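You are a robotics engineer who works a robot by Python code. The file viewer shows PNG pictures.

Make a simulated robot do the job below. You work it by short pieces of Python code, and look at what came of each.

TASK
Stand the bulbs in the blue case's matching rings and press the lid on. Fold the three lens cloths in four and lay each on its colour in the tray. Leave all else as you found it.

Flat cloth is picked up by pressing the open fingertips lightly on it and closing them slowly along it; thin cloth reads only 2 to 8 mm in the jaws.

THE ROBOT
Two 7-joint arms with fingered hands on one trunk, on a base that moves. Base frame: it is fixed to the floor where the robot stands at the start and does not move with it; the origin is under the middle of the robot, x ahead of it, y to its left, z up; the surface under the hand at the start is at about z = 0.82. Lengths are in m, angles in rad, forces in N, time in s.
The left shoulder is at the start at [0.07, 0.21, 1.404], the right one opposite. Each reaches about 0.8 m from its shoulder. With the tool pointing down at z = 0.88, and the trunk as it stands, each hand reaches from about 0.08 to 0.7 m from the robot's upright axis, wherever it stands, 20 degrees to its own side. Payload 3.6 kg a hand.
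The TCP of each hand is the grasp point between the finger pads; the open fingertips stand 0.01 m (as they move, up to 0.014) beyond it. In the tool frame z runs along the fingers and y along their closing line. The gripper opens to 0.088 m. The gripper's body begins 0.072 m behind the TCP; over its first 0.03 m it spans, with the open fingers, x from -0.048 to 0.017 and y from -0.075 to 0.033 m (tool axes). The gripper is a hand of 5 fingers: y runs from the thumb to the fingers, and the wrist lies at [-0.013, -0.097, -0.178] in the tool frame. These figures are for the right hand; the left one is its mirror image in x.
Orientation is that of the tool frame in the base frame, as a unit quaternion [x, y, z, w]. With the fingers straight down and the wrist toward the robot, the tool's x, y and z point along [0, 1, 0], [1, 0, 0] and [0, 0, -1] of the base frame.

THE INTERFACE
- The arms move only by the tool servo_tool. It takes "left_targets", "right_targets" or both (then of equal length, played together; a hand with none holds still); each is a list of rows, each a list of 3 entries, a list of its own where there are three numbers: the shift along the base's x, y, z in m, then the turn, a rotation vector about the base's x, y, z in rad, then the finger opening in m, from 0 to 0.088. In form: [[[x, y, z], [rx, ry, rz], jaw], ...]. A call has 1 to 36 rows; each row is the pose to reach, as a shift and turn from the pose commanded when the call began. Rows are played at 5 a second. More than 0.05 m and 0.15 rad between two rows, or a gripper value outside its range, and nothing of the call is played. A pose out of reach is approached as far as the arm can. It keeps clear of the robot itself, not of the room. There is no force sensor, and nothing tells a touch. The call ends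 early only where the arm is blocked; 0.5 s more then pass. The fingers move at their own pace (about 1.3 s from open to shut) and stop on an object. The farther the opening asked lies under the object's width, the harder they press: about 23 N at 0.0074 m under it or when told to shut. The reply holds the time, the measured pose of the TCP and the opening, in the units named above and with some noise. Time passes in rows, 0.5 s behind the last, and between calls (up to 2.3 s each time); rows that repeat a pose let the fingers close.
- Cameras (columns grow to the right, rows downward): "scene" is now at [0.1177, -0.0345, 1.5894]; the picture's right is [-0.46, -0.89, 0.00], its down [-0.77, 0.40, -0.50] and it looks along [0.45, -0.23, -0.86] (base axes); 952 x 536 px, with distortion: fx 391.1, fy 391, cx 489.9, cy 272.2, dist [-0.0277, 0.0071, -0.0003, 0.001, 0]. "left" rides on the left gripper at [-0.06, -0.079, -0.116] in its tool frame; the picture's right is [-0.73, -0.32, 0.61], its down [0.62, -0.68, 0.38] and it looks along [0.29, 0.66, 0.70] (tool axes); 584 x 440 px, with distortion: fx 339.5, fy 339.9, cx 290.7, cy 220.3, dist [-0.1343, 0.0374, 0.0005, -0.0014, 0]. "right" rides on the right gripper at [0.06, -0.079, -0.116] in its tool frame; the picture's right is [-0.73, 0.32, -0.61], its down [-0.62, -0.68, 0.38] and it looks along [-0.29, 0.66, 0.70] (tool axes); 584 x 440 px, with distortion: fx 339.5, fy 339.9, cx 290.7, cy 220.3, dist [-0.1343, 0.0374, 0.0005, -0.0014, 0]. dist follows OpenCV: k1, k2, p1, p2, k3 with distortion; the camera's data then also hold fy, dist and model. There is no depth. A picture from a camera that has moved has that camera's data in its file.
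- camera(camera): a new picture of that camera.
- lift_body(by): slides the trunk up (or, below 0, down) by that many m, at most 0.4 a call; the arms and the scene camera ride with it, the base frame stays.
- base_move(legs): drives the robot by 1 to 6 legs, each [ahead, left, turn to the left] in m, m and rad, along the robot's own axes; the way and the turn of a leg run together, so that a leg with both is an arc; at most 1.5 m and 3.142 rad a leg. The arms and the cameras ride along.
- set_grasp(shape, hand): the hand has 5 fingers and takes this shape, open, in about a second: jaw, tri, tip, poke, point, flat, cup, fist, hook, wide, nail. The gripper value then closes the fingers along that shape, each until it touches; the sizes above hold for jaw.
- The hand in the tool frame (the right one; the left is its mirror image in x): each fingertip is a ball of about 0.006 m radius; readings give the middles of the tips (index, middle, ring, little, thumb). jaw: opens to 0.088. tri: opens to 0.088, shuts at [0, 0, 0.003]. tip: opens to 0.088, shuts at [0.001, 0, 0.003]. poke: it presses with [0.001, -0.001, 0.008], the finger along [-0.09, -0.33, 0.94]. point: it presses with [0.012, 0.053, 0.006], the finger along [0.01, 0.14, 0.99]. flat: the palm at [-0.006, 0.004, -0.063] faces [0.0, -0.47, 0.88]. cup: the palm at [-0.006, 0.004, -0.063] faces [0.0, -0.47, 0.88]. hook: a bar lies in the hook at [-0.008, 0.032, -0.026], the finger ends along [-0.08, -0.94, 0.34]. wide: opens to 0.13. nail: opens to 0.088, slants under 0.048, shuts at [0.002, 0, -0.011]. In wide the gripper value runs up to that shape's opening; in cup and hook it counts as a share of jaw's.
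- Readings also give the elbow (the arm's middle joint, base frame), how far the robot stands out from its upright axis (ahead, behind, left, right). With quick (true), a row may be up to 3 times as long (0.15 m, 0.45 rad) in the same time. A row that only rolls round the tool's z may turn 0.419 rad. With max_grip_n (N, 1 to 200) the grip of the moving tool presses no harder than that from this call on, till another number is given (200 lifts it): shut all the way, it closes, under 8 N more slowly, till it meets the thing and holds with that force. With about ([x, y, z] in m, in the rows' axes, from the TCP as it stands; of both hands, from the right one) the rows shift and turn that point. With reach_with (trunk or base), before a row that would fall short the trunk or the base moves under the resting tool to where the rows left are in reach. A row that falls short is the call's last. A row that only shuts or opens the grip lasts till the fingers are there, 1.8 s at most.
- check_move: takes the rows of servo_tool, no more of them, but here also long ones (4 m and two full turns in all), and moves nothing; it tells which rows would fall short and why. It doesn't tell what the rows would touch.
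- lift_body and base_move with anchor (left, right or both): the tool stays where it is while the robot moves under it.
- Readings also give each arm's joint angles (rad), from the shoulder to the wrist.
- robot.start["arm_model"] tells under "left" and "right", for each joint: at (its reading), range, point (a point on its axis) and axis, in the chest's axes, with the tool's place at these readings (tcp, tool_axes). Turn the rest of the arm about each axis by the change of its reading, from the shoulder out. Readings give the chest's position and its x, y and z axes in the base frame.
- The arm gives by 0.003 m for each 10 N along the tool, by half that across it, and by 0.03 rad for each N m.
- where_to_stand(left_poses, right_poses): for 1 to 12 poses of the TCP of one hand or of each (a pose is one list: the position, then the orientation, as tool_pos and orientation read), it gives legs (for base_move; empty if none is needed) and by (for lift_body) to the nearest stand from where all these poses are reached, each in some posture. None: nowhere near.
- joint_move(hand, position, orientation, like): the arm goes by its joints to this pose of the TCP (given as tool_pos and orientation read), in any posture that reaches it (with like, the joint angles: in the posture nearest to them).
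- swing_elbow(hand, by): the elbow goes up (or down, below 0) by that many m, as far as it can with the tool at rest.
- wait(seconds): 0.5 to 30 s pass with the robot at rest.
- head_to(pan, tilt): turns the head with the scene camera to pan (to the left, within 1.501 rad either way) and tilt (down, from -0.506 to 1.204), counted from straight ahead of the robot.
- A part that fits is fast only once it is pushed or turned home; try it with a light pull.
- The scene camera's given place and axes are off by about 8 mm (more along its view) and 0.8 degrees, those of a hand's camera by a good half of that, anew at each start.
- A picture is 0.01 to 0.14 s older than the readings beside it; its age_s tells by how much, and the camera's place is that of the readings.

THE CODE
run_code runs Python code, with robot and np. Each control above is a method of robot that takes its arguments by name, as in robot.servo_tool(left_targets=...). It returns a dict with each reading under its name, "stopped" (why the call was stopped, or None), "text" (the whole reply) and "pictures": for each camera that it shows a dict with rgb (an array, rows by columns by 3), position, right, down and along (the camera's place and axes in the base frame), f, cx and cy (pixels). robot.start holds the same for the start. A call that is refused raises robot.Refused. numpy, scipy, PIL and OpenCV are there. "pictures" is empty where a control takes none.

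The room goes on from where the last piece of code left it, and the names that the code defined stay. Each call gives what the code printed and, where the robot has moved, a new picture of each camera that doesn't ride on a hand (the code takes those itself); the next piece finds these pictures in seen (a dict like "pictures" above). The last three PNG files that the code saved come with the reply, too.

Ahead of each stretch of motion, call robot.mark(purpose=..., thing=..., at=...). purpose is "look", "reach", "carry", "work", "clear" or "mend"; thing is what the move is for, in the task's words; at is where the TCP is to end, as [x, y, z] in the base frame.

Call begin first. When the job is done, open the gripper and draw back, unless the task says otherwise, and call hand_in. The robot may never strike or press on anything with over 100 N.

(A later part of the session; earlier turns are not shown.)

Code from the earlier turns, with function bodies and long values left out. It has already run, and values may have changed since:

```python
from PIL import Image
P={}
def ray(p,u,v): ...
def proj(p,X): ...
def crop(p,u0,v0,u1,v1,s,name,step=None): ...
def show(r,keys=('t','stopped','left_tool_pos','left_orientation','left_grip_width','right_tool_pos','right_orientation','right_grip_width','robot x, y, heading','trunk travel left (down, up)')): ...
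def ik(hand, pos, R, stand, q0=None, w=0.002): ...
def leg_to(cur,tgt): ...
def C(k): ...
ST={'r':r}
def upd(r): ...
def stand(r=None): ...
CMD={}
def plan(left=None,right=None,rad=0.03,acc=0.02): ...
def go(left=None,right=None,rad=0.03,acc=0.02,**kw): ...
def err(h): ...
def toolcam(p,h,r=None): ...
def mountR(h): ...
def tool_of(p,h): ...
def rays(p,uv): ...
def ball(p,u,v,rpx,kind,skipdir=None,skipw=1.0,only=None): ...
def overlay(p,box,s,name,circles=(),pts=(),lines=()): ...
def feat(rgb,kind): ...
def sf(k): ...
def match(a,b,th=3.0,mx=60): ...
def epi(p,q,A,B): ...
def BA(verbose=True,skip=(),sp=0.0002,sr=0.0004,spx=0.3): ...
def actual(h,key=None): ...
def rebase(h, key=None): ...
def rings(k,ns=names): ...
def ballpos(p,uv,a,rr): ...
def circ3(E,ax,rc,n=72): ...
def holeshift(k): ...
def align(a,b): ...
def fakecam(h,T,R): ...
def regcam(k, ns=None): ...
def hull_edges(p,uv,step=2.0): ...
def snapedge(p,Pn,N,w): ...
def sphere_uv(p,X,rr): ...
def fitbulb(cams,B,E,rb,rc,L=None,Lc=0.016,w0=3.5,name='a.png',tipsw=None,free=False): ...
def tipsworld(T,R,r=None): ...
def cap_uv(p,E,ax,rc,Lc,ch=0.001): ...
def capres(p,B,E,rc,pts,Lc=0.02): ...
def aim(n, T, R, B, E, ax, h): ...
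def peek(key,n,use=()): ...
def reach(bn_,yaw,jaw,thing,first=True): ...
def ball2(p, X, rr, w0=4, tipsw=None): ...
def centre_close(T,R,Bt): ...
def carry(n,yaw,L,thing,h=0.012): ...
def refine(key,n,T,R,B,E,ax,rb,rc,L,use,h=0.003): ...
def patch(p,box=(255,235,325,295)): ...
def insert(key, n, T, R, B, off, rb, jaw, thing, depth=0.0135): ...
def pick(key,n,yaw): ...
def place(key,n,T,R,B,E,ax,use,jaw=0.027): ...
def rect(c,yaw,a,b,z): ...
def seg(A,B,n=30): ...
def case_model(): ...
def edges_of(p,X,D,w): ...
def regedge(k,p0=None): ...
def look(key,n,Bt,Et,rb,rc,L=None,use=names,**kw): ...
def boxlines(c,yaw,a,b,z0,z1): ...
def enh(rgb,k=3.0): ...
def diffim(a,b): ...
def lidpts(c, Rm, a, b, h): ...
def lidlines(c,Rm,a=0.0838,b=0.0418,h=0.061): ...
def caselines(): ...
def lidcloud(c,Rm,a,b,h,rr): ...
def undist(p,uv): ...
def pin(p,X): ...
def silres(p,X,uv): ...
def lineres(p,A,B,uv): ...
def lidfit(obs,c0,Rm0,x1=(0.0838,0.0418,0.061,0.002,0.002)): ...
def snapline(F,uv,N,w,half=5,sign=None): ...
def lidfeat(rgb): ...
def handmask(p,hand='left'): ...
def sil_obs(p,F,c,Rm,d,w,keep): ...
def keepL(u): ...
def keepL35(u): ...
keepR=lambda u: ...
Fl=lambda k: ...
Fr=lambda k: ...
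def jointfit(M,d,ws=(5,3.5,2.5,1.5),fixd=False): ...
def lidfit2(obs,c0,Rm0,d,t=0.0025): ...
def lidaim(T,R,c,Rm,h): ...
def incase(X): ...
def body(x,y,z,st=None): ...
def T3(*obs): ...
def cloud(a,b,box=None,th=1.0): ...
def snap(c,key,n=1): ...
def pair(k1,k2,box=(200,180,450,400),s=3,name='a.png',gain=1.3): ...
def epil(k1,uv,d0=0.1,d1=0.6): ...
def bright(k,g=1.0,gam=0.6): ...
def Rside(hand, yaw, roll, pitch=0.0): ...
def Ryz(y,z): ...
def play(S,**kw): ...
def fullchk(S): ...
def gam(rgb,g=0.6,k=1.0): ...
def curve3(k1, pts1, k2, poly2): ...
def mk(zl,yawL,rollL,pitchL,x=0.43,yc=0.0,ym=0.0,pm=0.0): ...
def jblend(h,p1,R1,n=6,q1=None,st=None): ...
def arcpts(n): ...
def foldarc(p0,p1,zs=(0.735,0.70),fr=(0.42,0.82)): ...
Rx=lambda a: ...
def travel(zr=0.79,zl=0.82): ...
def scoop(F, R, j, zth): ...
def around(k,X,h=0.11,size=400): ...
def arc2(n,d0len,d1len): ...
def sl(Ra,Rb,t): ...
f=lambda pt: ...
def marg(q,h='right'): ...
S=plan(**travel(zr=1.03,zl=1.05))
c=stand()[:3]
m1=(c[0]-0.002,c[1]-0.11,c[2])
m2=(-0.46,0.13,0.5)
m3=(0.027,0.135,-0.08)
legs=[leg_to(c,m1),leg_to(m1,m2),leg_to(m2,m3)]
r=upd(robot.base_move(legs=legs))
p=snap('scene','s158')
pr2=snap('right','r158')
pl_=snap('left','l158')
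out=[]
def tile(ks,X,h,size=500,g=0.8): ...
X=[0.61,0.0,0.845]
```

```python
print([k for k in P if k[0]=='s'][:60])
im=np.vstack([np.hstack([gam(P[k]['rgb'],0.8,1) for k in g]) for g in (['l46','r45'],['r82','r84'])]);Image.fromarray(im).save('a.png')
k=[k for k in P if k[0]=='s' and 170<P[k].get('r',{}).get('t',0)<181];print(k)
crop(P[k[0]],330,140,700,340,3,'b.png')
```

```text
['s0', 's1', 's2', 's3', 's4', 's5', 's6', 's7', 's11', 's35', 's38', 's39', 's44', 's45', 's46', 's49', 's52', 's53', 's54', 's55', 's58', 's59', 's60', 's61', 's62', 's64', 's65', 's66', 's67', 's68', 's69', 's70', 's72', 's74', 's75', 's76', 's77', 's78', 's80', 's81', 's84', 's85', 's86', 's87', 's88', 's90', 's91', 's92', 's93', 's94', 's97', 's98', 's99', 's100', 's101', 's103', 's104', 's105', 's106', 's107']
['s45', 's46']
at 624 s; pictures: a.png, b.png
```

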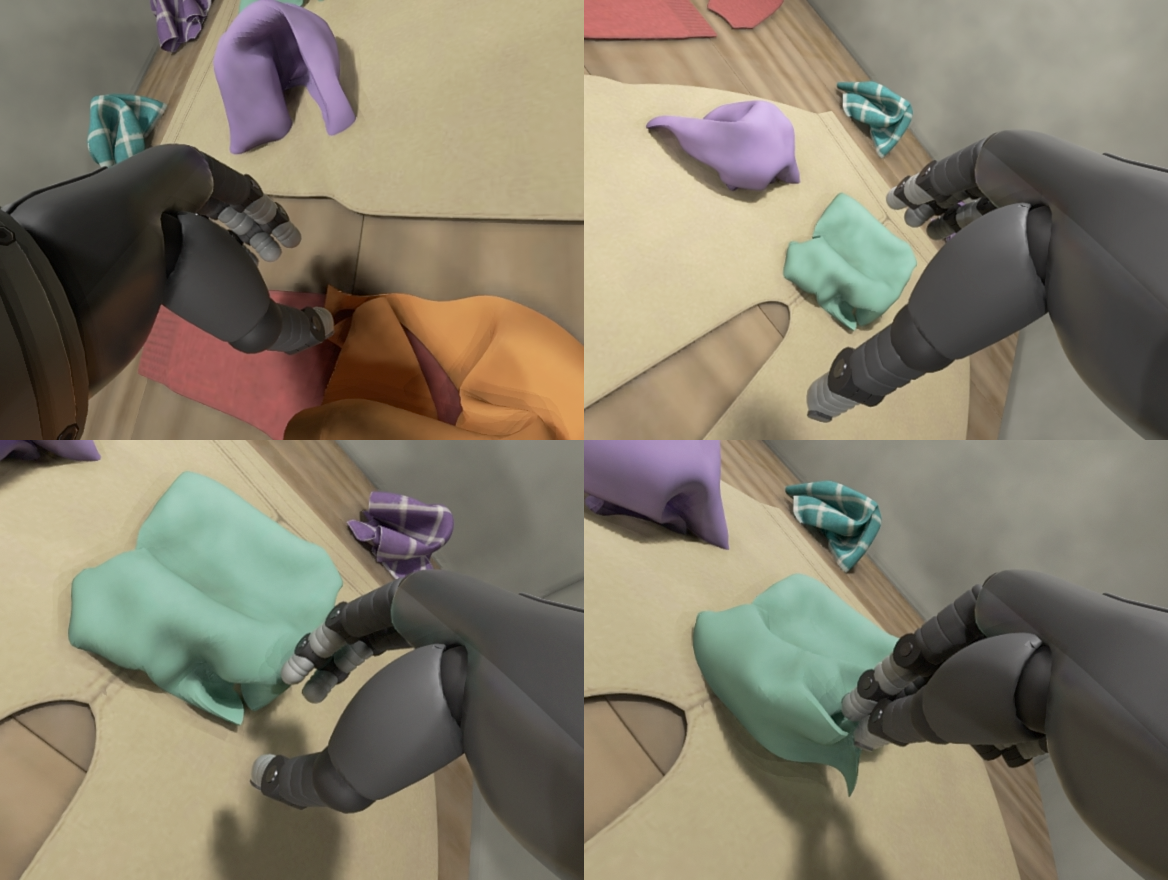

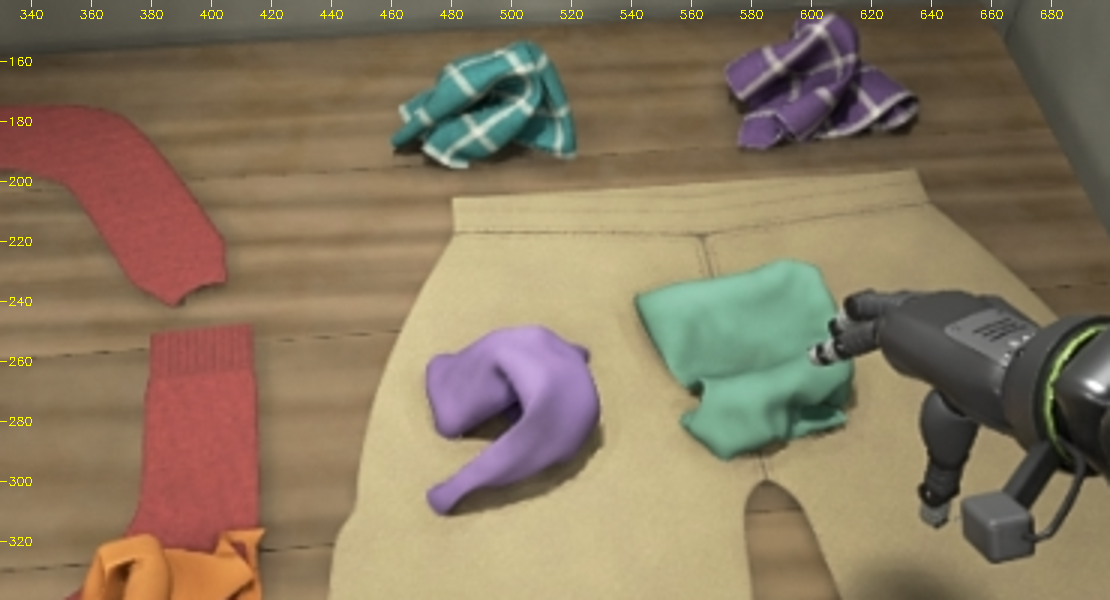

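```python
print('tip',T3(('s158',483.5,307),('l158',408,208),('r158',22,114)))
print('tip far side',T3(('s158',482,303),('l158',400.5,207)))
print('tip near side',T3(('s158',487.5,311),('l158',415.5,203),('r158',24,116)))
curve3('r158',[(28,105),(42,101),(60,101.5),(80,102)],'s158',[(484,306),(490,301),(498,295),(506,288.5),(514,280),(519,270)])
curve3('r158',[(32,114),(45,113),(55,120),(66,134)],'s158',[(487.5,311),(492,306),(496,302.5),(505,301),(515,298.5),(525,294)])
print('shorts',T3(('s158',596,300.5),('r158',183,272),('l158',459,79)))
print('corner',T3(('s158',535.5,257),('r158',187.5,150)))
```

```text
tip (array([0.5547, 0.064 , 0.8223]), np.float64(4.0))
tip far side (array([0.5658, 0.0643, 0.8255]), np.float64(0.4))
tip near side (array([0.5458, 0.058 , 0.8258]), np.float64(1.4))
(28, 105) [0.5516 0.0609 0.8372] [485. 305.] 0.0
(42, 101) [0.5498 0.0469 0.8581] [492. 300.] 0.0
(60, 101.5) [0.5517 0.0317 0.8719] [499. 294.] 0.0
(80, 102) [0.5554 0.0164 0.8847] [507. 288.] 0.0
(32, 114) [0.5433 0.0488 0.842 ] [491. 307.] 0.0
(45, 113) [0.5434 0.0368 0.8561] [497. 302.] 0.0
(55, 120) [0.5391 0.0232 0.8635] [505. 301.] 0.0
(66, 134) [0.5559 0.0193 0.8352] [504. 301.] 0.0
shorts (array([ 0.5246, -0.1587,  0.8307]), np.float64(6.1))
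corner (array([ 0.6587, -0.0717,  0.8297]), np.float64(0.1))
at 624 s; pictures: none, as the robot has not moved
```

```python
st=stand();RA=Rside('left',-0.05,0.75,0.05);tA=np.array([0.5535,0.050,0.8425])
q=np.array(ST['r']['left_joint angles'])
S=plan(left=[(tA-0.05*RA[:,2]+[0,0,0.01],RA,0.045,0.04)])
for s in S['left'][::3]+[(tA,RA)]:
    q,e,el=ik('left',s[0],s[1],st,q);print(np.round(s[0],3),round(e,4),marg(q,'left'),np.round(q,2),np.round(el,2))
robot.mark(purpose='reach',thing='purple lens cloth',at=tA.tolist())
r=play(S);show(r)
p=snap('scene','s159');pl_=snap('left','l159')
Image.fromarray(gam(pl_['rgb'],0.8,1)).resize((1168,880),Image.BICUBIC).save('b.png')
print(proj(C('l159'),tA[None]))
```

```text
[0.451 0.241 1.044] 0.0 0.17 [ 0.78  1.15 -1.2   2.35  0.64 -0.78  0.69] [0.24 0.6  1.23]
[0.483 0.192 0.996] 0.0 0.39 [ 0.65  0.92 -1.15  2.12  0.51 -0.74  0.92] [0.26 0.56 1.17]
[0.518 0.138 0.942] 0.0 0.69 [ 0.48  0.64 -1.    1.83  0.43 -0.66  1.05] [0.25 0.5  1.1 ]
[0.55  0.089 0.894] 0.0 0.8 [ 0.43  0.4  -0.94  1.5   0.36 -0.52  1.2 ] [0.25 0.43 1.06]
[0.554 0.05  0.842] 0.0 0.64 [ 0.46  0.24 -1.02  1.21  0.25 -0.36  1.31] [0.26 0.38 1.06]
{'t': 627.1, 'stopped': None, 'left_tool_pos': [0.5516, 0.0853, 0.8873], 'left_orientation': [0.668, 0.648, -0.248, 0.268], 'left_grip_width': 0.0433, 'right_tool_pos': [0.4279, -0.1627, 1.0316], 'right_orientation': [0.695, 0.717, 0.037, 0.033], 'right_grip_width': 0.0396, 'robot x, y, heading': [0.0252, 0.1354, -0.063], 'trunk travel left (down, up)': [-0.859, 0.081]}
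[[345.6863 307.3458]]
at 627 s; pictures: scene, b.png
```

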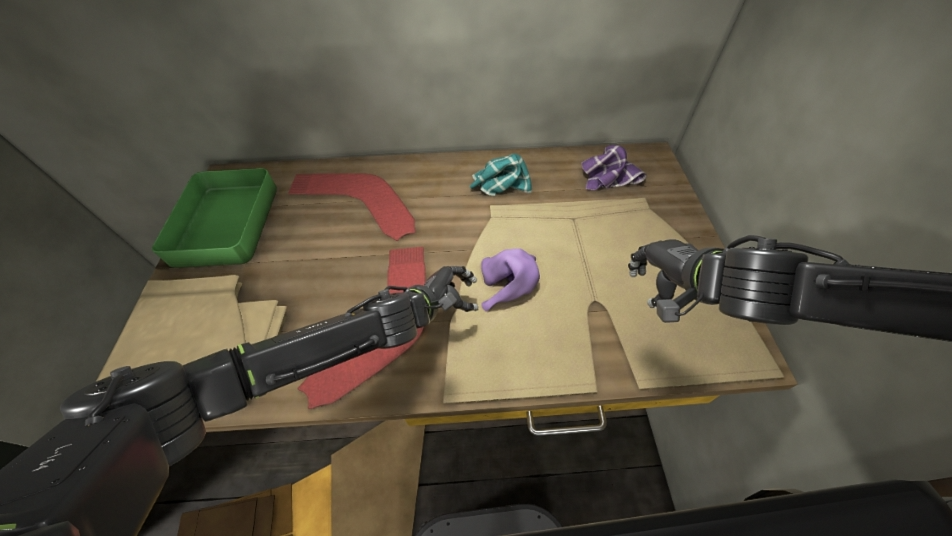

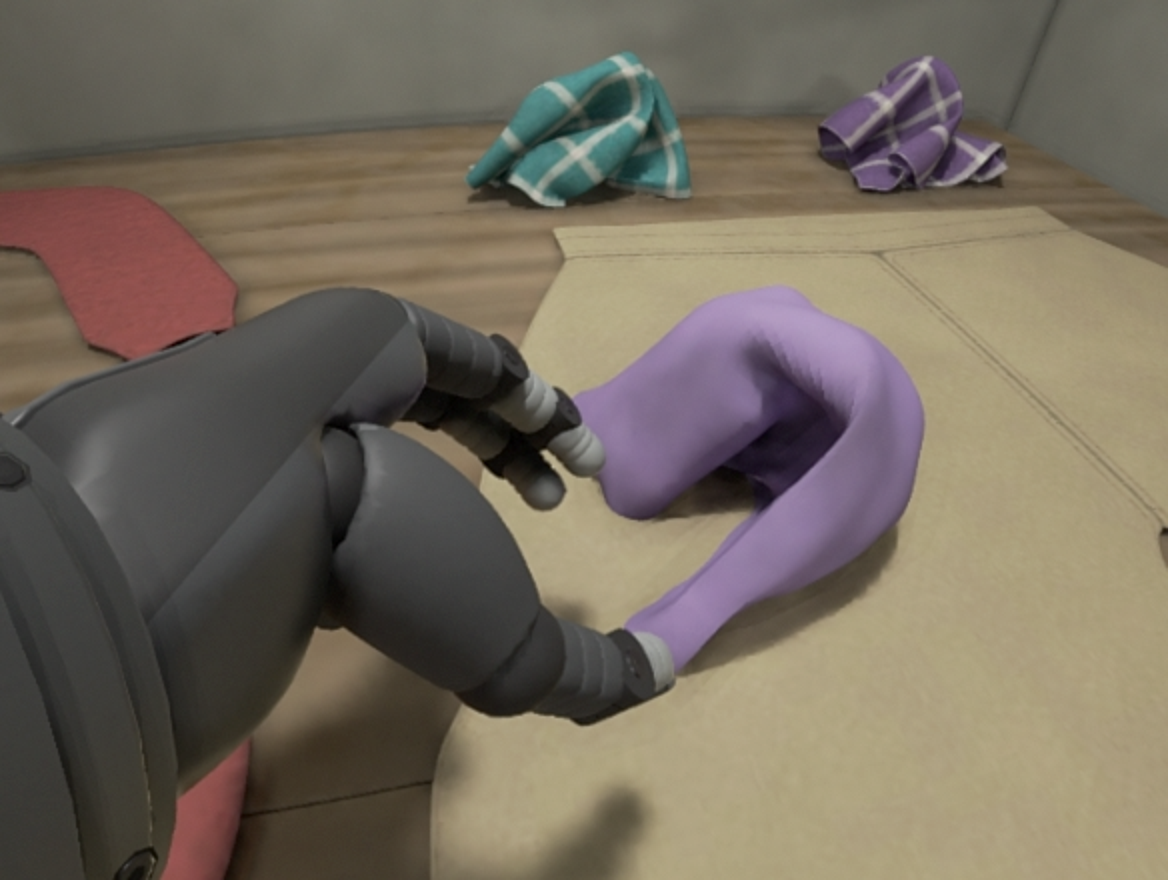

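```python
r=go(left=[(tA,RA,0.045,0.02)])
l1=snap('left','l160')
r=play({'left':[(tA,RA,j) for j in (0.033,0.021,0.009,0.0,0.0)]},max_grip_n=14);show(r)
robot.mark(purpose='carry',thing='purple lens cloth',at=[0.54,0.05,1.22])
r=go(left=[(tA+[0,-0.005,0.07],Rside('left',-0.05,0.55,0.08),0.0,0.025)]);show(r)
pl_=snap('left','l161');pr2=snap('right','r161')
Image.fromarray(np.hstack([gam(l1['rgb'],0.8,1),gam(pl_['rgb'],0.8,1),gam(pr2['rgb'],0.8,1)])).save('b.png')
```

```text
{'t': 631.9, 'stopped': None, 'left_tool_pos': [0.5533, 0.0505, 0.8405], 'left_orientation': [0.667, 0.649, -0.248, 0.269], 'left_grip_width': 0.0073, 'right_tool_pos': [0.4279, -0.1629, 1.0316], 'right_orientation': [0.695, 0.717, 0.037, 0.033], 'right_grip_width': 0.0396, 'robot x, y, heading': [0.0252, 0.1354, -0.063], 'trunk travel left (down, up)': [-0.859, 0.081]}
{'t': 633.3, 'stopped': None, 'left_tool_pos': [0.5524, 0.0461, 0.9129], 'left_orientation': [0.69, 0.67, -0.168, 0.215], 'left_grip_width': 0.0028, 'right_tool_pos': [0.4279, -0.1628, 1.0316], 'right_orientation': [0.695, 0.717, 0.037, 0.033], 'right_grip_width': 0.0396, 'robot x, y, heading': [0.0252, 0.1354, -0.063], 'trunk travel left (down, up)': [-0.859, 0.081]}
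at 633 s; pictures: scene, b.png
```

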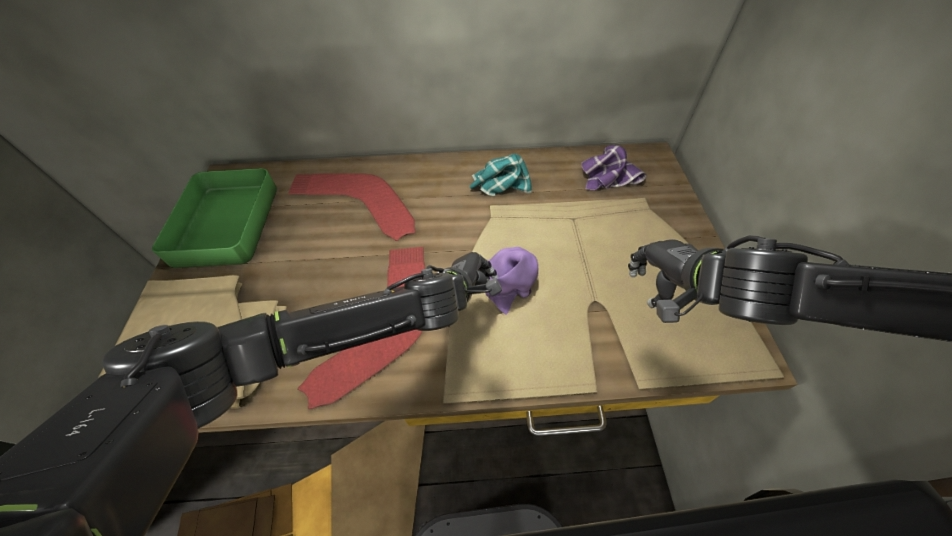

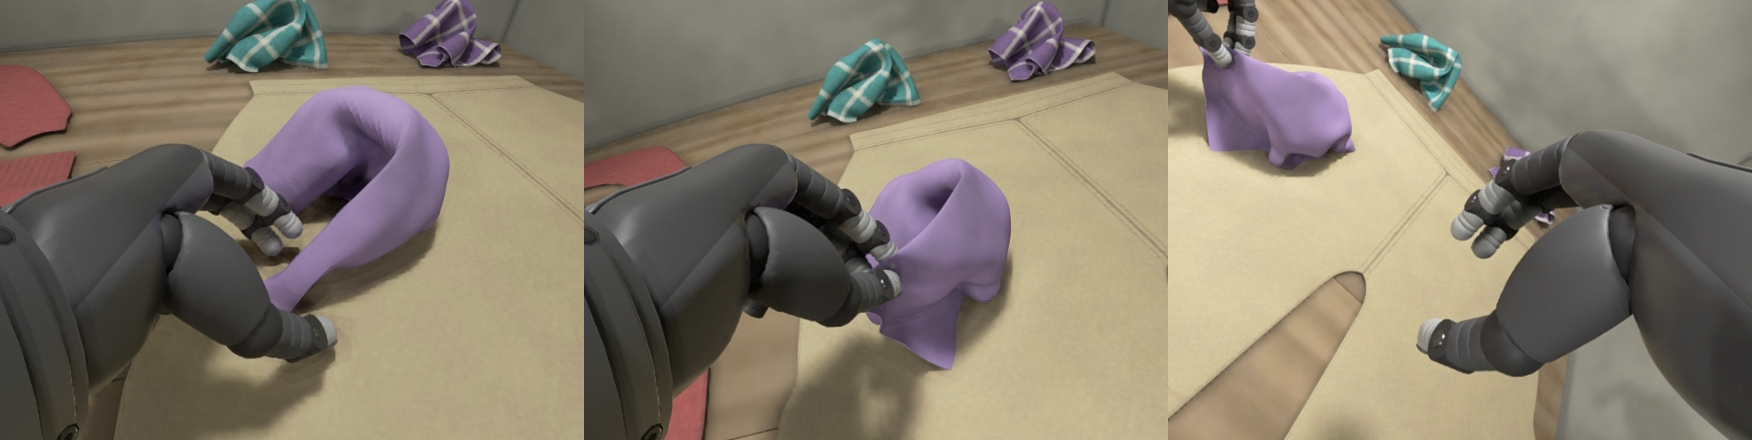

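```python
RHl=Rside('left',-0.1,0.05,0.45)
r=go(left=[(np.array([0.56,0.03,1.05]),Rside('left',-0.08,0.3,0.2),0.0,0.04),(np.array([0.55,0.05,1.22]),RHl,0.0,0.04)]);show(r)
p=snap('scene','s162');pl_=snap('left','l162');pr2=snap('right','r162')
Image.fromarray(np.hstack([gam(pl_['rgb'],0.7,1),gam(pr2['rgb'],0.7,1)])).save('b.png')
Image.fromarray(gam(around('s162',[0.55,0.05,1.08],0.19,900),0.7,1)).save('a.png')
```

```text
{'t': 635.8, 'stopped': None, 'left_tool_pos': [0.5486, 0.0527, 1.2172], 'left_orientation': [0.719, 0.658, 0.132, 0.18], 'left_grip_width': 0.0023, 'right_tool_pos': [0.4279, -0.1628, 1.0316], 'right_orientation': [0.696, 0.717, 0.036, 0.032], 'right_grip_width': 0.0396, 'robot x, y, heading': [0.0252, 0.1354, -0.063], 'trunk travel left (down, up)': [-0.859, 0.081]}
at 636 s; pictures: scene, b.png, a.png
```

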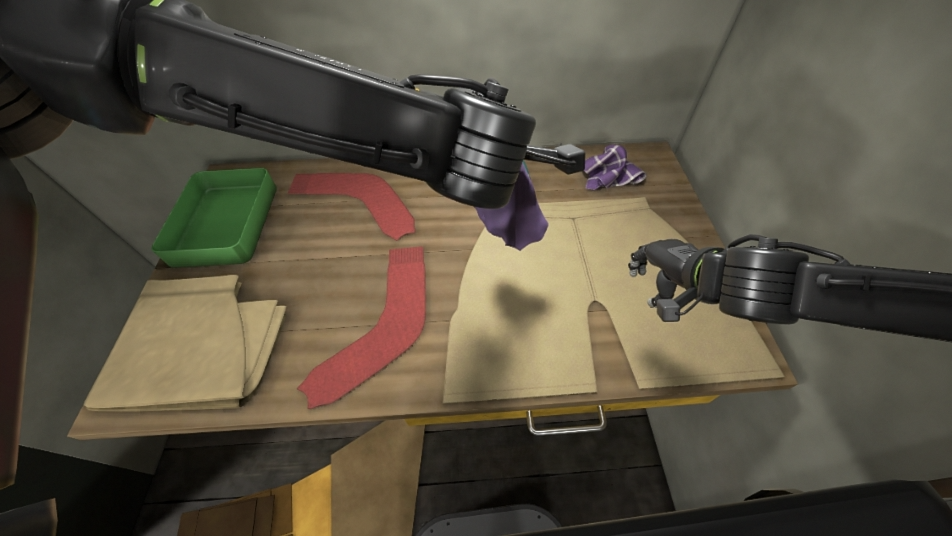

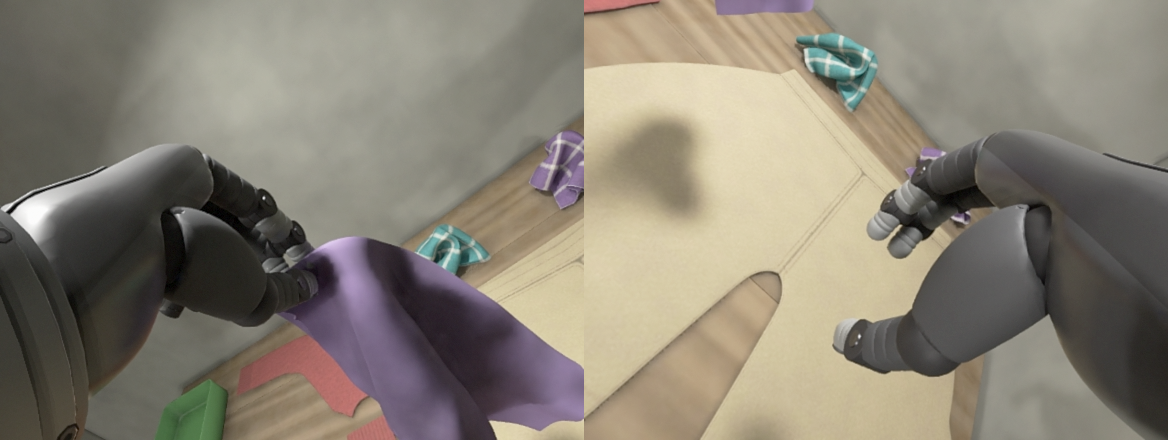

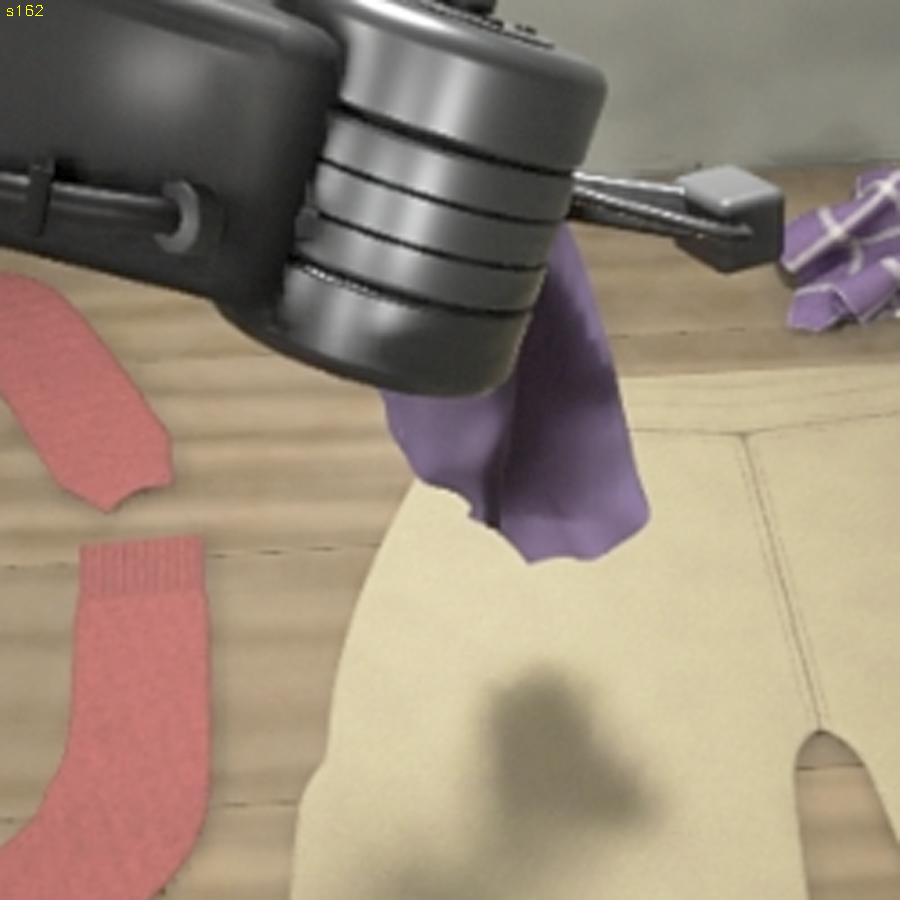

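```python
RHl=Rside('left',-0.55,0.1,0.5);RV=Rside('right',-0.03,1.85,0.0)
S=plan(left=[(np.array([0.55,0.05,1.24]),RHl,0.0,0.02)],right=[(np.array([0.54,-0.11,0.975]),RV,0.06,0.04)])
qs={h:np.array(ST['r'][h+'_joint angles']) for h in S}
for i in range(len(S['left'])):
    out=[]
    for h in ('left','right'):
        qs[h],e,el=ik(h,S[h][i][0],S[h][i][1],stand(),qs[h]);out+=[np.round(S[h][i][0],3),round(e,4),np.round(qs[h],1),np.round(el,2)]
    if i%3==0 or i==len(S['left'])-1: print(*out)
robot.mark(purpose='reach',thing='purple lens cloth',at=[0.55,0.03,1.0])
r=play(S);show(r);print(r['stands out'])
p=snap('scene','s163');pl_=snap('left','l163');pr2=snap('right','r163')
Image.fromarray(np.hstack([gam(pl_['rgb'],0.7,1),gam(pr2['rgb'],0.7,1)])).save('b.png')
Image.fromarray(gam(around('s163',[0.55,0.05,1.10],0.17,900),0.6,1)).save('a.png')
```

```text
[0.55 0.05 1.22] 0.0 [ 2.2  0.1 -2.1  2.   0.8 -1.2  2.1] [0.37 0.33 1.49] [ 0.431 -0.161  1.03 ] 0.0 [ 0.6  1.4 -1.   2.3  0.5 -0.9  1.2] [ 0.11 -0.38  1.27]
[0.55  0.05  1.222] 0.0 [ 2.2  0.1 -2.1  2.   0.8 -1.2  2.1] [0.37 0.35 1.49] [ 0.441 -0.157  1.025] 0.0 [ 0.4  1.4 -0.9  2.3  0.6 -0.7  1.1] [ 0.11 -0.38  1.27]
[0.55  0.05  1.224] 0.0 [ 2.1  0.2 -2.1  2.   0.8 -1.2  2.1] [0.37 0.36 1.48] [ 0.451 -0.152  1.02 ] 0.0 [ 0.3  1.4 -0.8  2.1  0.8 -0.5  1. ] [ 0.11 -0.38  1.26]
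[0.55  0.05  1.226] 0.0 [ 2.1  0.2 -2.   2.   0.7 -1.2  2. ] [0.38 0.37 1.47] [ 0.462 -0.147  1.015] 0.0 [ 0.3  1.4 -0.8  2.   1.2 -0.4  0.8] [ 0.11 -0.38  1.25]
[0.55  0.05  1.228] 0.0 [ 2.1  0.3 -2.   2.   0.7 -1.2  2. ] [0.38 0.39 1.46] [ 0.472 -0.142  1.009] 0.0 [-0.   1.1 -0.3  1.9  1.6 -0.5  0.3] [ 0.09 -0.35  1.18]
[0.55 0.05 1.23] 0.0 [ 2.   0.3 -2.   2.   0.6 -1.2  1.9] [0.39 0.4  1.44] [ 0.483 -0.137  1.004] 0.0 [-0.1  0.9 -0.1  1.8  1.7 -0.7  0.1] [ 0.09 -0.31  1.12]
[0.55  0.05  1.232] 0.0 [ 2.   0.4 -1.9  2.   0.6 -1.1  1.8] [0.39 0.41 1.43] [ 0.493 -0.132  0.999] 0.0 [-0.   0.8 -0.1  1.6  1.9 -0.8 -0. ] [ 0.1  -0.29  1.1 ]
[0.55  0.05  1.234] 0.0 [ 1.9  0.4 -1.9  2.1  0.6 -1.1  1.8] [0.39 0.42 1.42] [ 0.504 -0.127  0.993] 0.0 [ 0.   0.6 -0.1  1.5  2.  -0.9 -0.1] [ 0.11 -0.26  1.08]
[0.55  0.05  1.235] 0.0 [ 1.9  0.4 -1.8  2.1  0.6 -1.1  1.7] [0.39 0.43 1.4 ] [ 0.514 -0.122  0.988] 0.0 [ 0.1  0.6 -0.1  1.3  2.1 -1.  -0.2] [ 0.13 -0.24  1.07]
[0.55  0.05  1.237] 0.0 [ 1.8  0.5 -1.8  2.1  0.6 -1.1  1.6] [0.39 0.44 1.39] [ 0.524 -0.117  0.983] 0.0 [ 0.2  0.5 -0.1  1.1  2.2 -1.1 -0.3] [ 0.15 -0.22  1.06]
[0.55  0.05  1.239] 0.0 [ 1.8  0.5 -1.7  2.1  0.6 -1.   1.6] [0.39 0.45 1.38] [ 0.534 -0.113  0.978] 0.0 [ 0.3  0.4 -0.1  0.9  2.3 -1.2 -0.3] [ 0.18 -0.2   1.06]
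[0.55 0.05 1.24] 0.0 [ 1.8  0.5 -1.7  2.1  0.6 -1.   1.5] [0.39 0.45 1.37] [ 0.54  -0.11   0.975] 0.0001 [ 0.3  0.4 -0.1  0.8  2.4 -1.3 -0.4] [ 0.2  -0.19  1.06]
{'t': 643.8, 'stopped': None, 'left_tool_pos': [0.5503, 0.0505, 1.2402], 'left_orientation': [0.838, 0.483, 0.081, 0.24], 'left_grip_width': 0.0023, 'right_tool_pos': [0.5399, -0.1092, 0.9747], 'right_orientation': [0.433, 0.417, 0.573, -0.557], 'right_grip_width': 0.0577, 'robot x, y, heading': [0.0252, 0.1354, -0.063], 'trunk travel left (down, up)': [-0.859, 0.081]}
[0.59, 0.267, 0.382, 0.456]
at 644 s; pictures: scene, b.png, a.png
```

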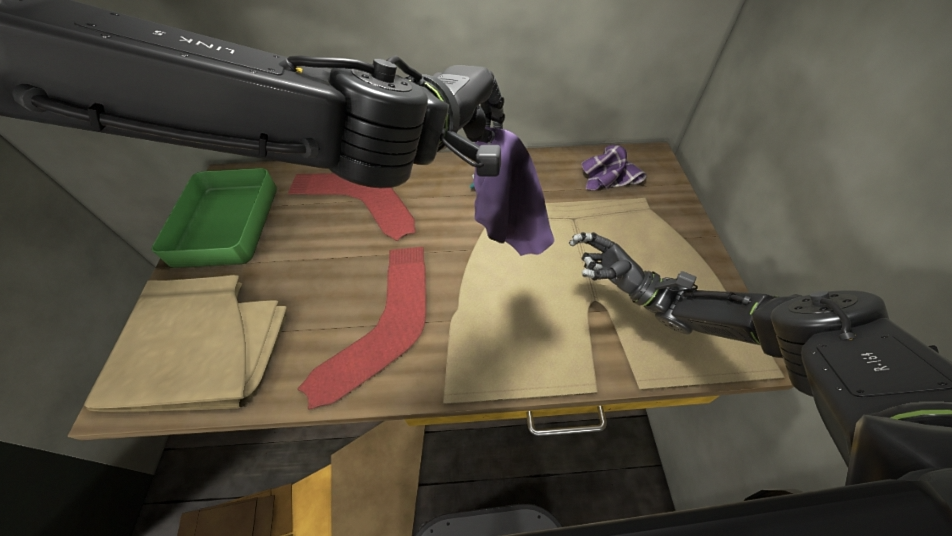

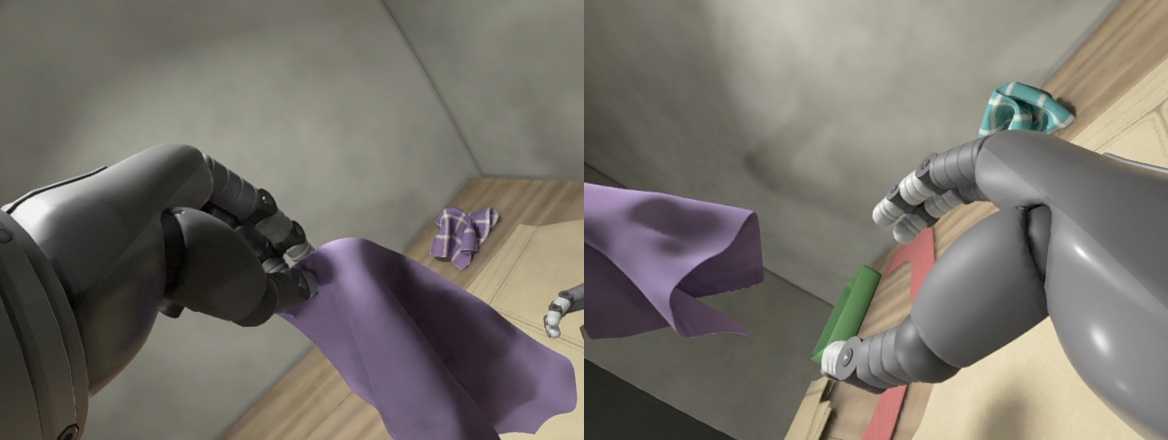

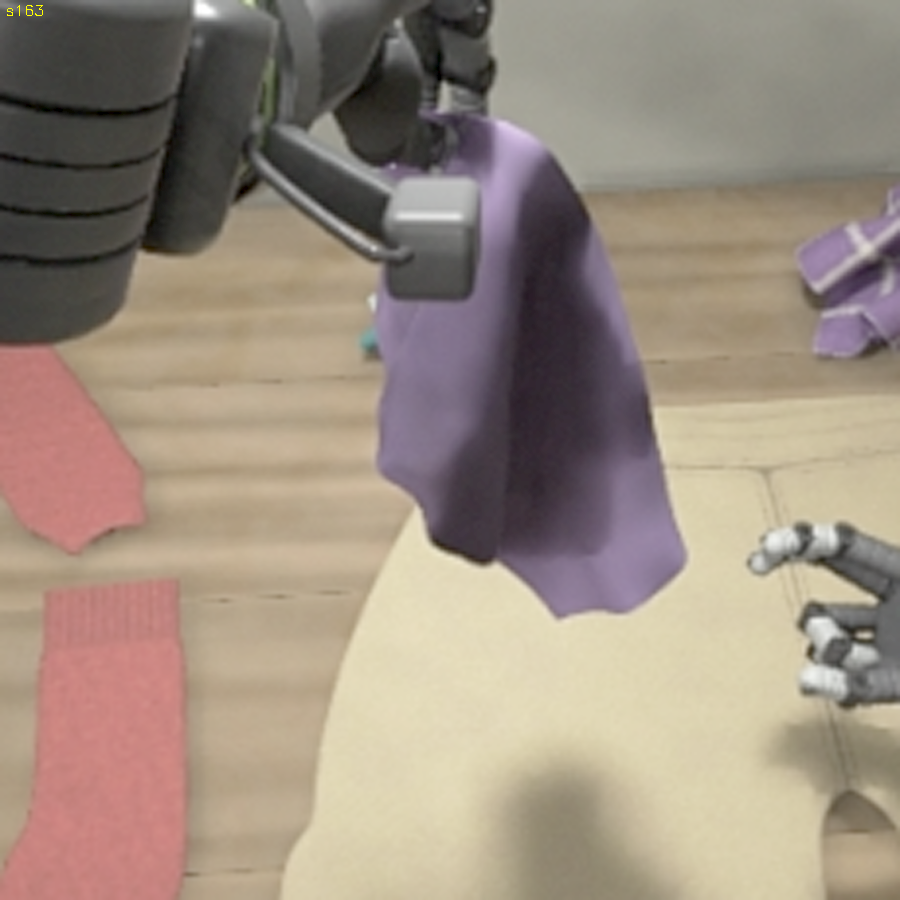

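```python
crop(gam(P['r163']['rgb'],0.6,1),0,170,200,350,6,'a.png')
crop(gam(P['s163']['rgb'],0.5,1),465,120,565,265,7,'b.png')
crop(gam(P['l163']['rgb'],0.55,1),260,220,584,440,3,'c.png')
```

```text
at 644 s; pictures: a.png, b.png, c.png
```

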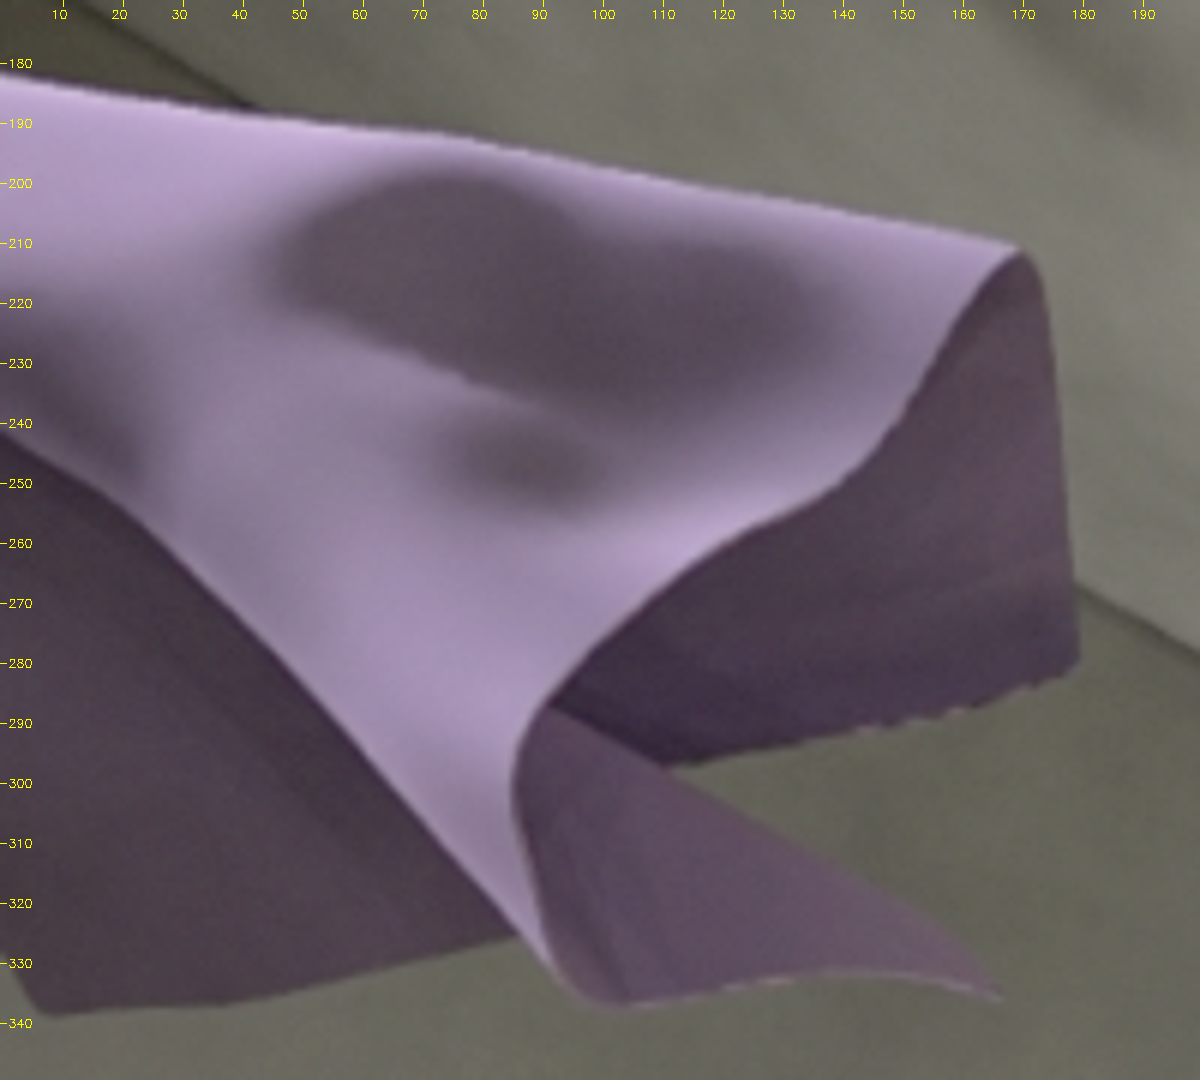

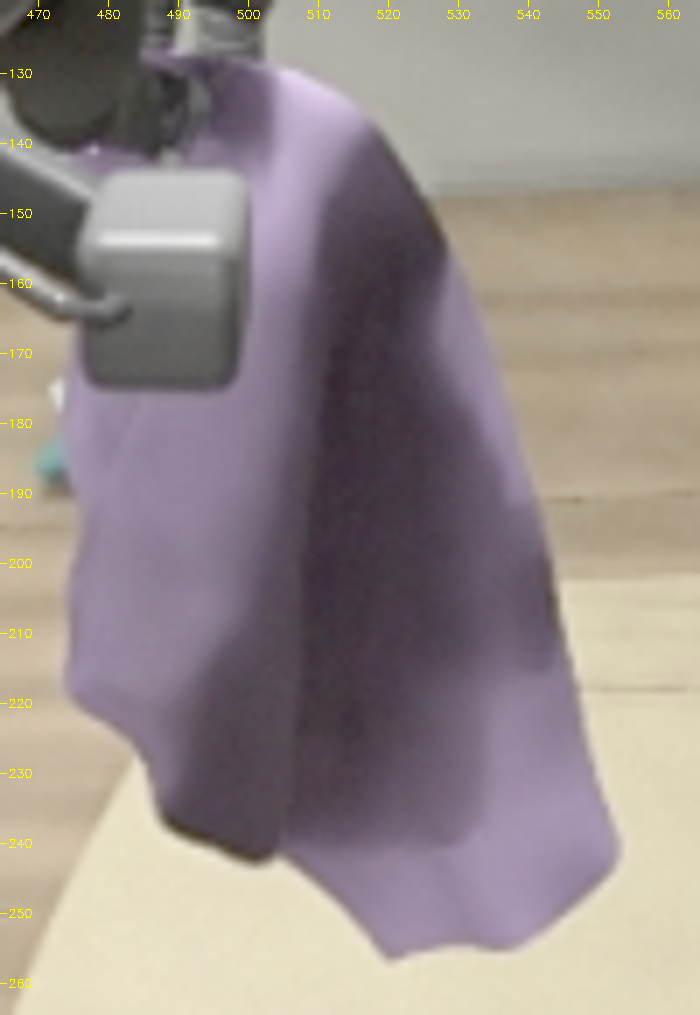

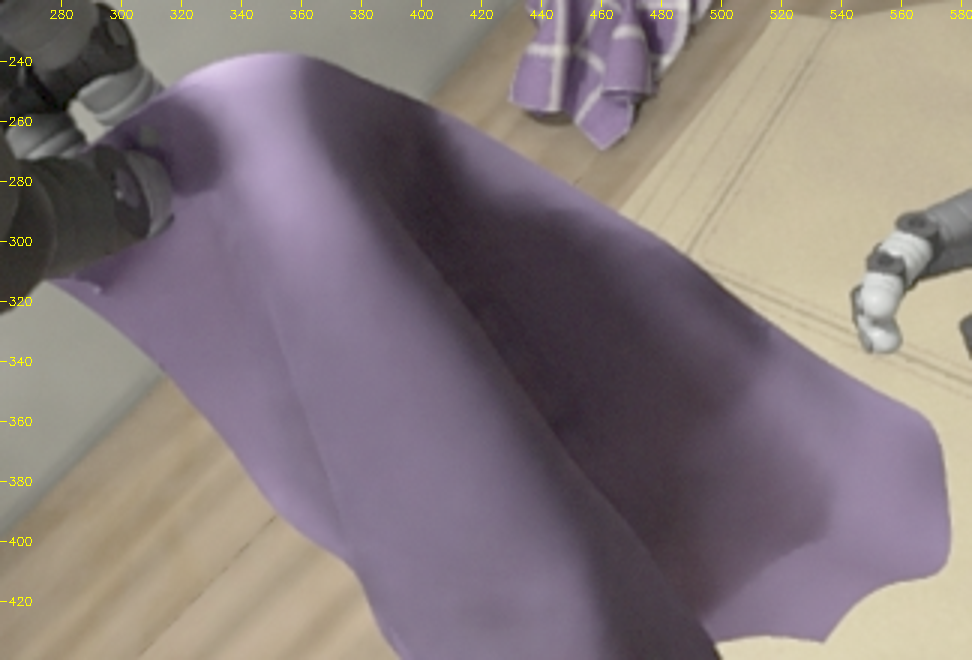

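```python
top=np.array(ST['r']['left_tool_pos'])
print(T3(('r163',169,211),('s163',553,240)),T3(('r163',169,211),('l163',570,360)))
print(T3(('r163',99,337),('s163',520,256.5),('l163',534,433)))
poly=[(553,240),(551,245),(544,251),(537,255),(529,254.3),(520,256.5)]
H=curve3('r163',[(160,220),(150,238),(140,250),(122,259),(100,277),(87,293),(88,320)],'s163',poly)
print(np.linalg.norm(H-top,axis=1))
for uv in [(166,336),(180,280),(140,331),(175,240)]:
    o,d=ray(C('r163'),*uv)
    print(uv)
    for L in np.arange(0.18,0.36,0.025):
        X=o+L*d;print('  ',round(L,3),np.round(X,3),round(np.linalg.norm(X-top),3),np.round(proj(C('s163'),X[None])[0]),np.round(proj(C('l163'),X[None])[0]))
print(T3(('r163',7,338),('s163',500,243)))
```

```text
(array([ 0.5554, -0.0646,  1.034 ]), np.float64(31.1)) (array([ 0.5443, -0.0724,  1.0308]), np.float64(41.9))
(array([0.5109, 0.0111, 1.0496]), np.float64(9.1))
(160, 220) [ 0.5599 -0.0694  1.0467] [553. 240.] 18.8
(150, 238) [ 0.5515 -0.0622  1.0466] [553. 240.] 13.5
(140, 250) [ 0.5446 -0.0578  1.0479] [553. 240.] 10.3
(122, 259) [ 0.5369 -0.0536  1.0535] [553. 240.] 8.5
(100, 277) [ 0.5251 -0.0467  1.0585] [553. 240.] 4.0
(87, 293) [ 0.5161 -0.0416  1.0599] [553. 241.] 0.1
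(88, 320) [ 0.5072 -0.031   1.0534] [547. 249.] 0.1
[0.2279 0.224  0.2208 0.2142 0.2076 0.2054 0.2083]
(166, 336)
   0.18 [ 0.512 -0.056  1.012] 0.255 [558. 260.] [598. 381.]
   0.205 [ 0.52  -0.032  1.013] 0.243 [543. 258.] [573. 402.]
   0.23 [ 0.527 -0.008  1.015] 0.234 [527. 256.] [547. 423.]
   0.255 [0.534 0.016 1.016] 0.227 [512. 254.] [520. 444.]
   0.28 [0.542 0.04  1.017] 0.223 [497. 252.] [493. 465.]
   0.305 [0.549 0.063 1.019] 0.222 [482. 250.] [466. 485.]
   0.33 [0.556 0.087 1.02 ] 0.223 [466. 248.] [439. 505.]
   0.355 [0.564 0.111 1.021] 0.228 [451. 247.] [412. 525.]
(180, 280)
   0.18 [ 0.537 -0.066  1.02 ] 0.249 [561. 245.] [565. 351.]
   0.205 [ 0.548 -0.044  1.023] 0.237 [546. 240.] [538. 367.]
   0.23 [ 0.558 -0.021  1.025] 0.227 [531. 236.] [511. 382.]
   0.255 [0.569 0.001 1.027] 0.219 [517. 232.] [484. 397.]
   0.28 [0.58  0.024 1.03 ] 0.214 [502. 228.] [457. 412.]
   0.305 [0.591 0.046 1.032] 0.212 [488. 225.] [430. 426.]
   0.33 [0.601 0.068 1.035] 0.212 [473. 221.] [404. 439.]
   0.355 [0.612 0.091 1.037] 0.216 [459. 217.] [377. 452.]
(140, 331)
   0.18 [ 0.508 -0.056  1.024] 0.245 [560. 258.] [601. 375.]
   0.205 [ 0.515 -0.032  1.027] 0.231 [544. 255.] [574. 396.]
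   0.23 [ 0.522 -0.008  1.03 ] 0.22 [529. 253.] [548. 417.]
   0.255 [0.529 0.016 1.033] 0.211 [513. 250.] [520. 438.]
   0.28 [0.536 0.04  1.036] 0.205 [498. 248.] [492. 460.]
   0.305 [0.542 0.064 1.039] 0.202 [482. 246.] [463. 481.]
   0.33 [0.549 0.087 1.042] 0.202 [466. 243.] [434. 502.]
   0.355 [0.556 0.111 1.045] 0.205 [451. 241.] [404. 523.]
(175, 240)
   0.18 [ 0.55  -0.075  1.033] 0.243 [565. 233.] [549. 328.]
   0.205 [ 0.563 -0.054  1.037] 0.229 [551. 227.] [521. 340.]
   0.23 [ 0.576 -0.033  1.041] 0.218 [536. 221.] [493. 352.]
   0.255 [ 0.588 -0.012  1.045] 0.208 [522. 216.] [465. 364.]
   0.28 [0.601 0.009 1.049] 0.202 [508. 210.] [438. 375.]
   0.305 [0.613 0.031 1.053] 0.198 [494. 205.] [411. 386.]
   0.33 [0.626 0.052 1.057] 0.198 [480. 199.] [384. 396.]
   0.355 [0.639 0.073 1.061] 0.201 [467. 194.] [358. 405.]
(array([0.4882, 0.046 , 1.1084]), np.float64(2.6))
at 644 s; pictures: none, as the robot has not moved
```

```python
RHl=Rside('left',-0.5,0.0,0.6);RV=Rside('right',0.0,2.5,0.0)
S=plan(left=[(np.array([0.56,0.06,1.43]),RHl,0.0,0.02)],right=[(np.array([0.50,-0.07,1.13]),RV,0.07,0.025)])
qs={h:np.array(ST['r'][h+'_joint angles']) for h in S}
for i in range(len(S['left'])):
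    out=[]
    for h in ('left','right'):
        qs[h],e,el=ik(h,S[h][i][0],S[h][i][1],stand(),qs[h]);out+=[np.round(S[h][i][0],3),round(e,4),np.round(qs[h],1),np.round(el,2)]
    if i%2==0 or i==len(S['left'])-1: print(*out)
robot.mark(purpose='reach',thing='purple lens cloth',at=[0.56,0.0,1.25])
r=play(S);show(r);print(r['stands out'])
p=snap('scene','s164');pl_=snap('left','l164');pr2=snap('right','r164')
Image.fromarray(np.hstack([gam(pl_['rgb'],0.7,1),gam(pr2['rgb'],0.7,1)])).save('b.png')
Image.fromarray(gam(around('s164',[0.56,0.05,1.29],0.17,900),0.6,1)).save('a.png')
```

```text
[0.551 0.051 1.251] 0.0 [ 1.8  0.5 -1.7  2.1  0.6 -1.   1.5] [0.39 0.45 1.38] [ 0.538 -0.108  0.984] 0.0 [ 0.6  0.7 -1.1  0.8  0.3  1.2  2.4] [ 0.22 -0.26  1.11]
[0.552 0.052 1.286] 0.0 [ 1.9  0.5 -1.7  2.   0.7 -1.   1.5] [0.38 0.45 1.41] [ 0.53  -0.1    1.012] 0.0 [ 0.5  0.7 -1.1  1.   0.4  1.2  2.4] [ 0.2  -0.27  1.11]
[0.554 0.054 1.319] 0.0 [ 2.   0.5 -1.7  2.   0.8 -1.   1.5] [0.38 0.45 1.43] [ 0.523 -0.093  1.039] 0.0 [ 0.5  0.7 -1.   1.1  0.4  1.2  2.4] [ 0.19 -0.27  1.11]
[0.556 0.056 1.353] 0.0 [ 2.1  0.5 -1.7  2.   0.9 -1.   1.4] [0.37 0.45 1.45] [ 0.516 -0.086  1.067] 0.0 [ 0.4  0.8 -1.   1.2  0.5  1.1  2.4] [ 0.18 -0.28  1.11]
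[0.558 0.058 1.386] 0.0 [ 2.1  0.5 -1.7  1.9  0.9 -1.   1.4] [0.36 0.45 1.47] [ 0.509 -0.079  1.094] 0.0 [ 0.4  0.8 -0.9  1.3  0.6  1.1  2.4] [ 0.17 -0.28  1.11]
[0.559 0.059 1.42 ] 0.0 [ 2.2  0.5 -1.7  1.9  1.  -1.   1.3] [0.35 0.44 1.49] [ 0.502 -0.072  1.121] 0.0 [ 0.3  0.8 -0.9  1.5  0.6  1.1  2.4] [ 0.16 -0.28  1.1 ]
[0.56 0.06 1.43] 0.0 [ 2.2  0.5 -1.6  1.9  1.  -1.   1.3] [0.35 0.44 1.49] [ 0.5  -0.07  1.13] 0.0 [ 0.3  0.8 -0.9  1.5  0.6  1.1  2.4] [ 0.16 -0.28  1.1 ]
{'t': 647.7, 'stopped': None, 'left_tool_pos': [0.5593, 0.0614, 1.4293], 'left_orientation': [0.822, 0.486, 0.154, 0.255], 'left_grip_width': 0.0023, 'right_tool_pos': [0.4999, -0.0701, 1.1305], 'right_orientation': [0.224, 0.222, 0.672, -0.67], 'right_grip_width': 0.0681, 'robot x, y, heading': [0.0252, 0.1354, -0.063], 'trunk travel left (down, up)': [-0.859, 0.081]}
[0.564, 0.267, 0.378, 0.497]
at 648 s; pictures: scene, b.png, a.png
```

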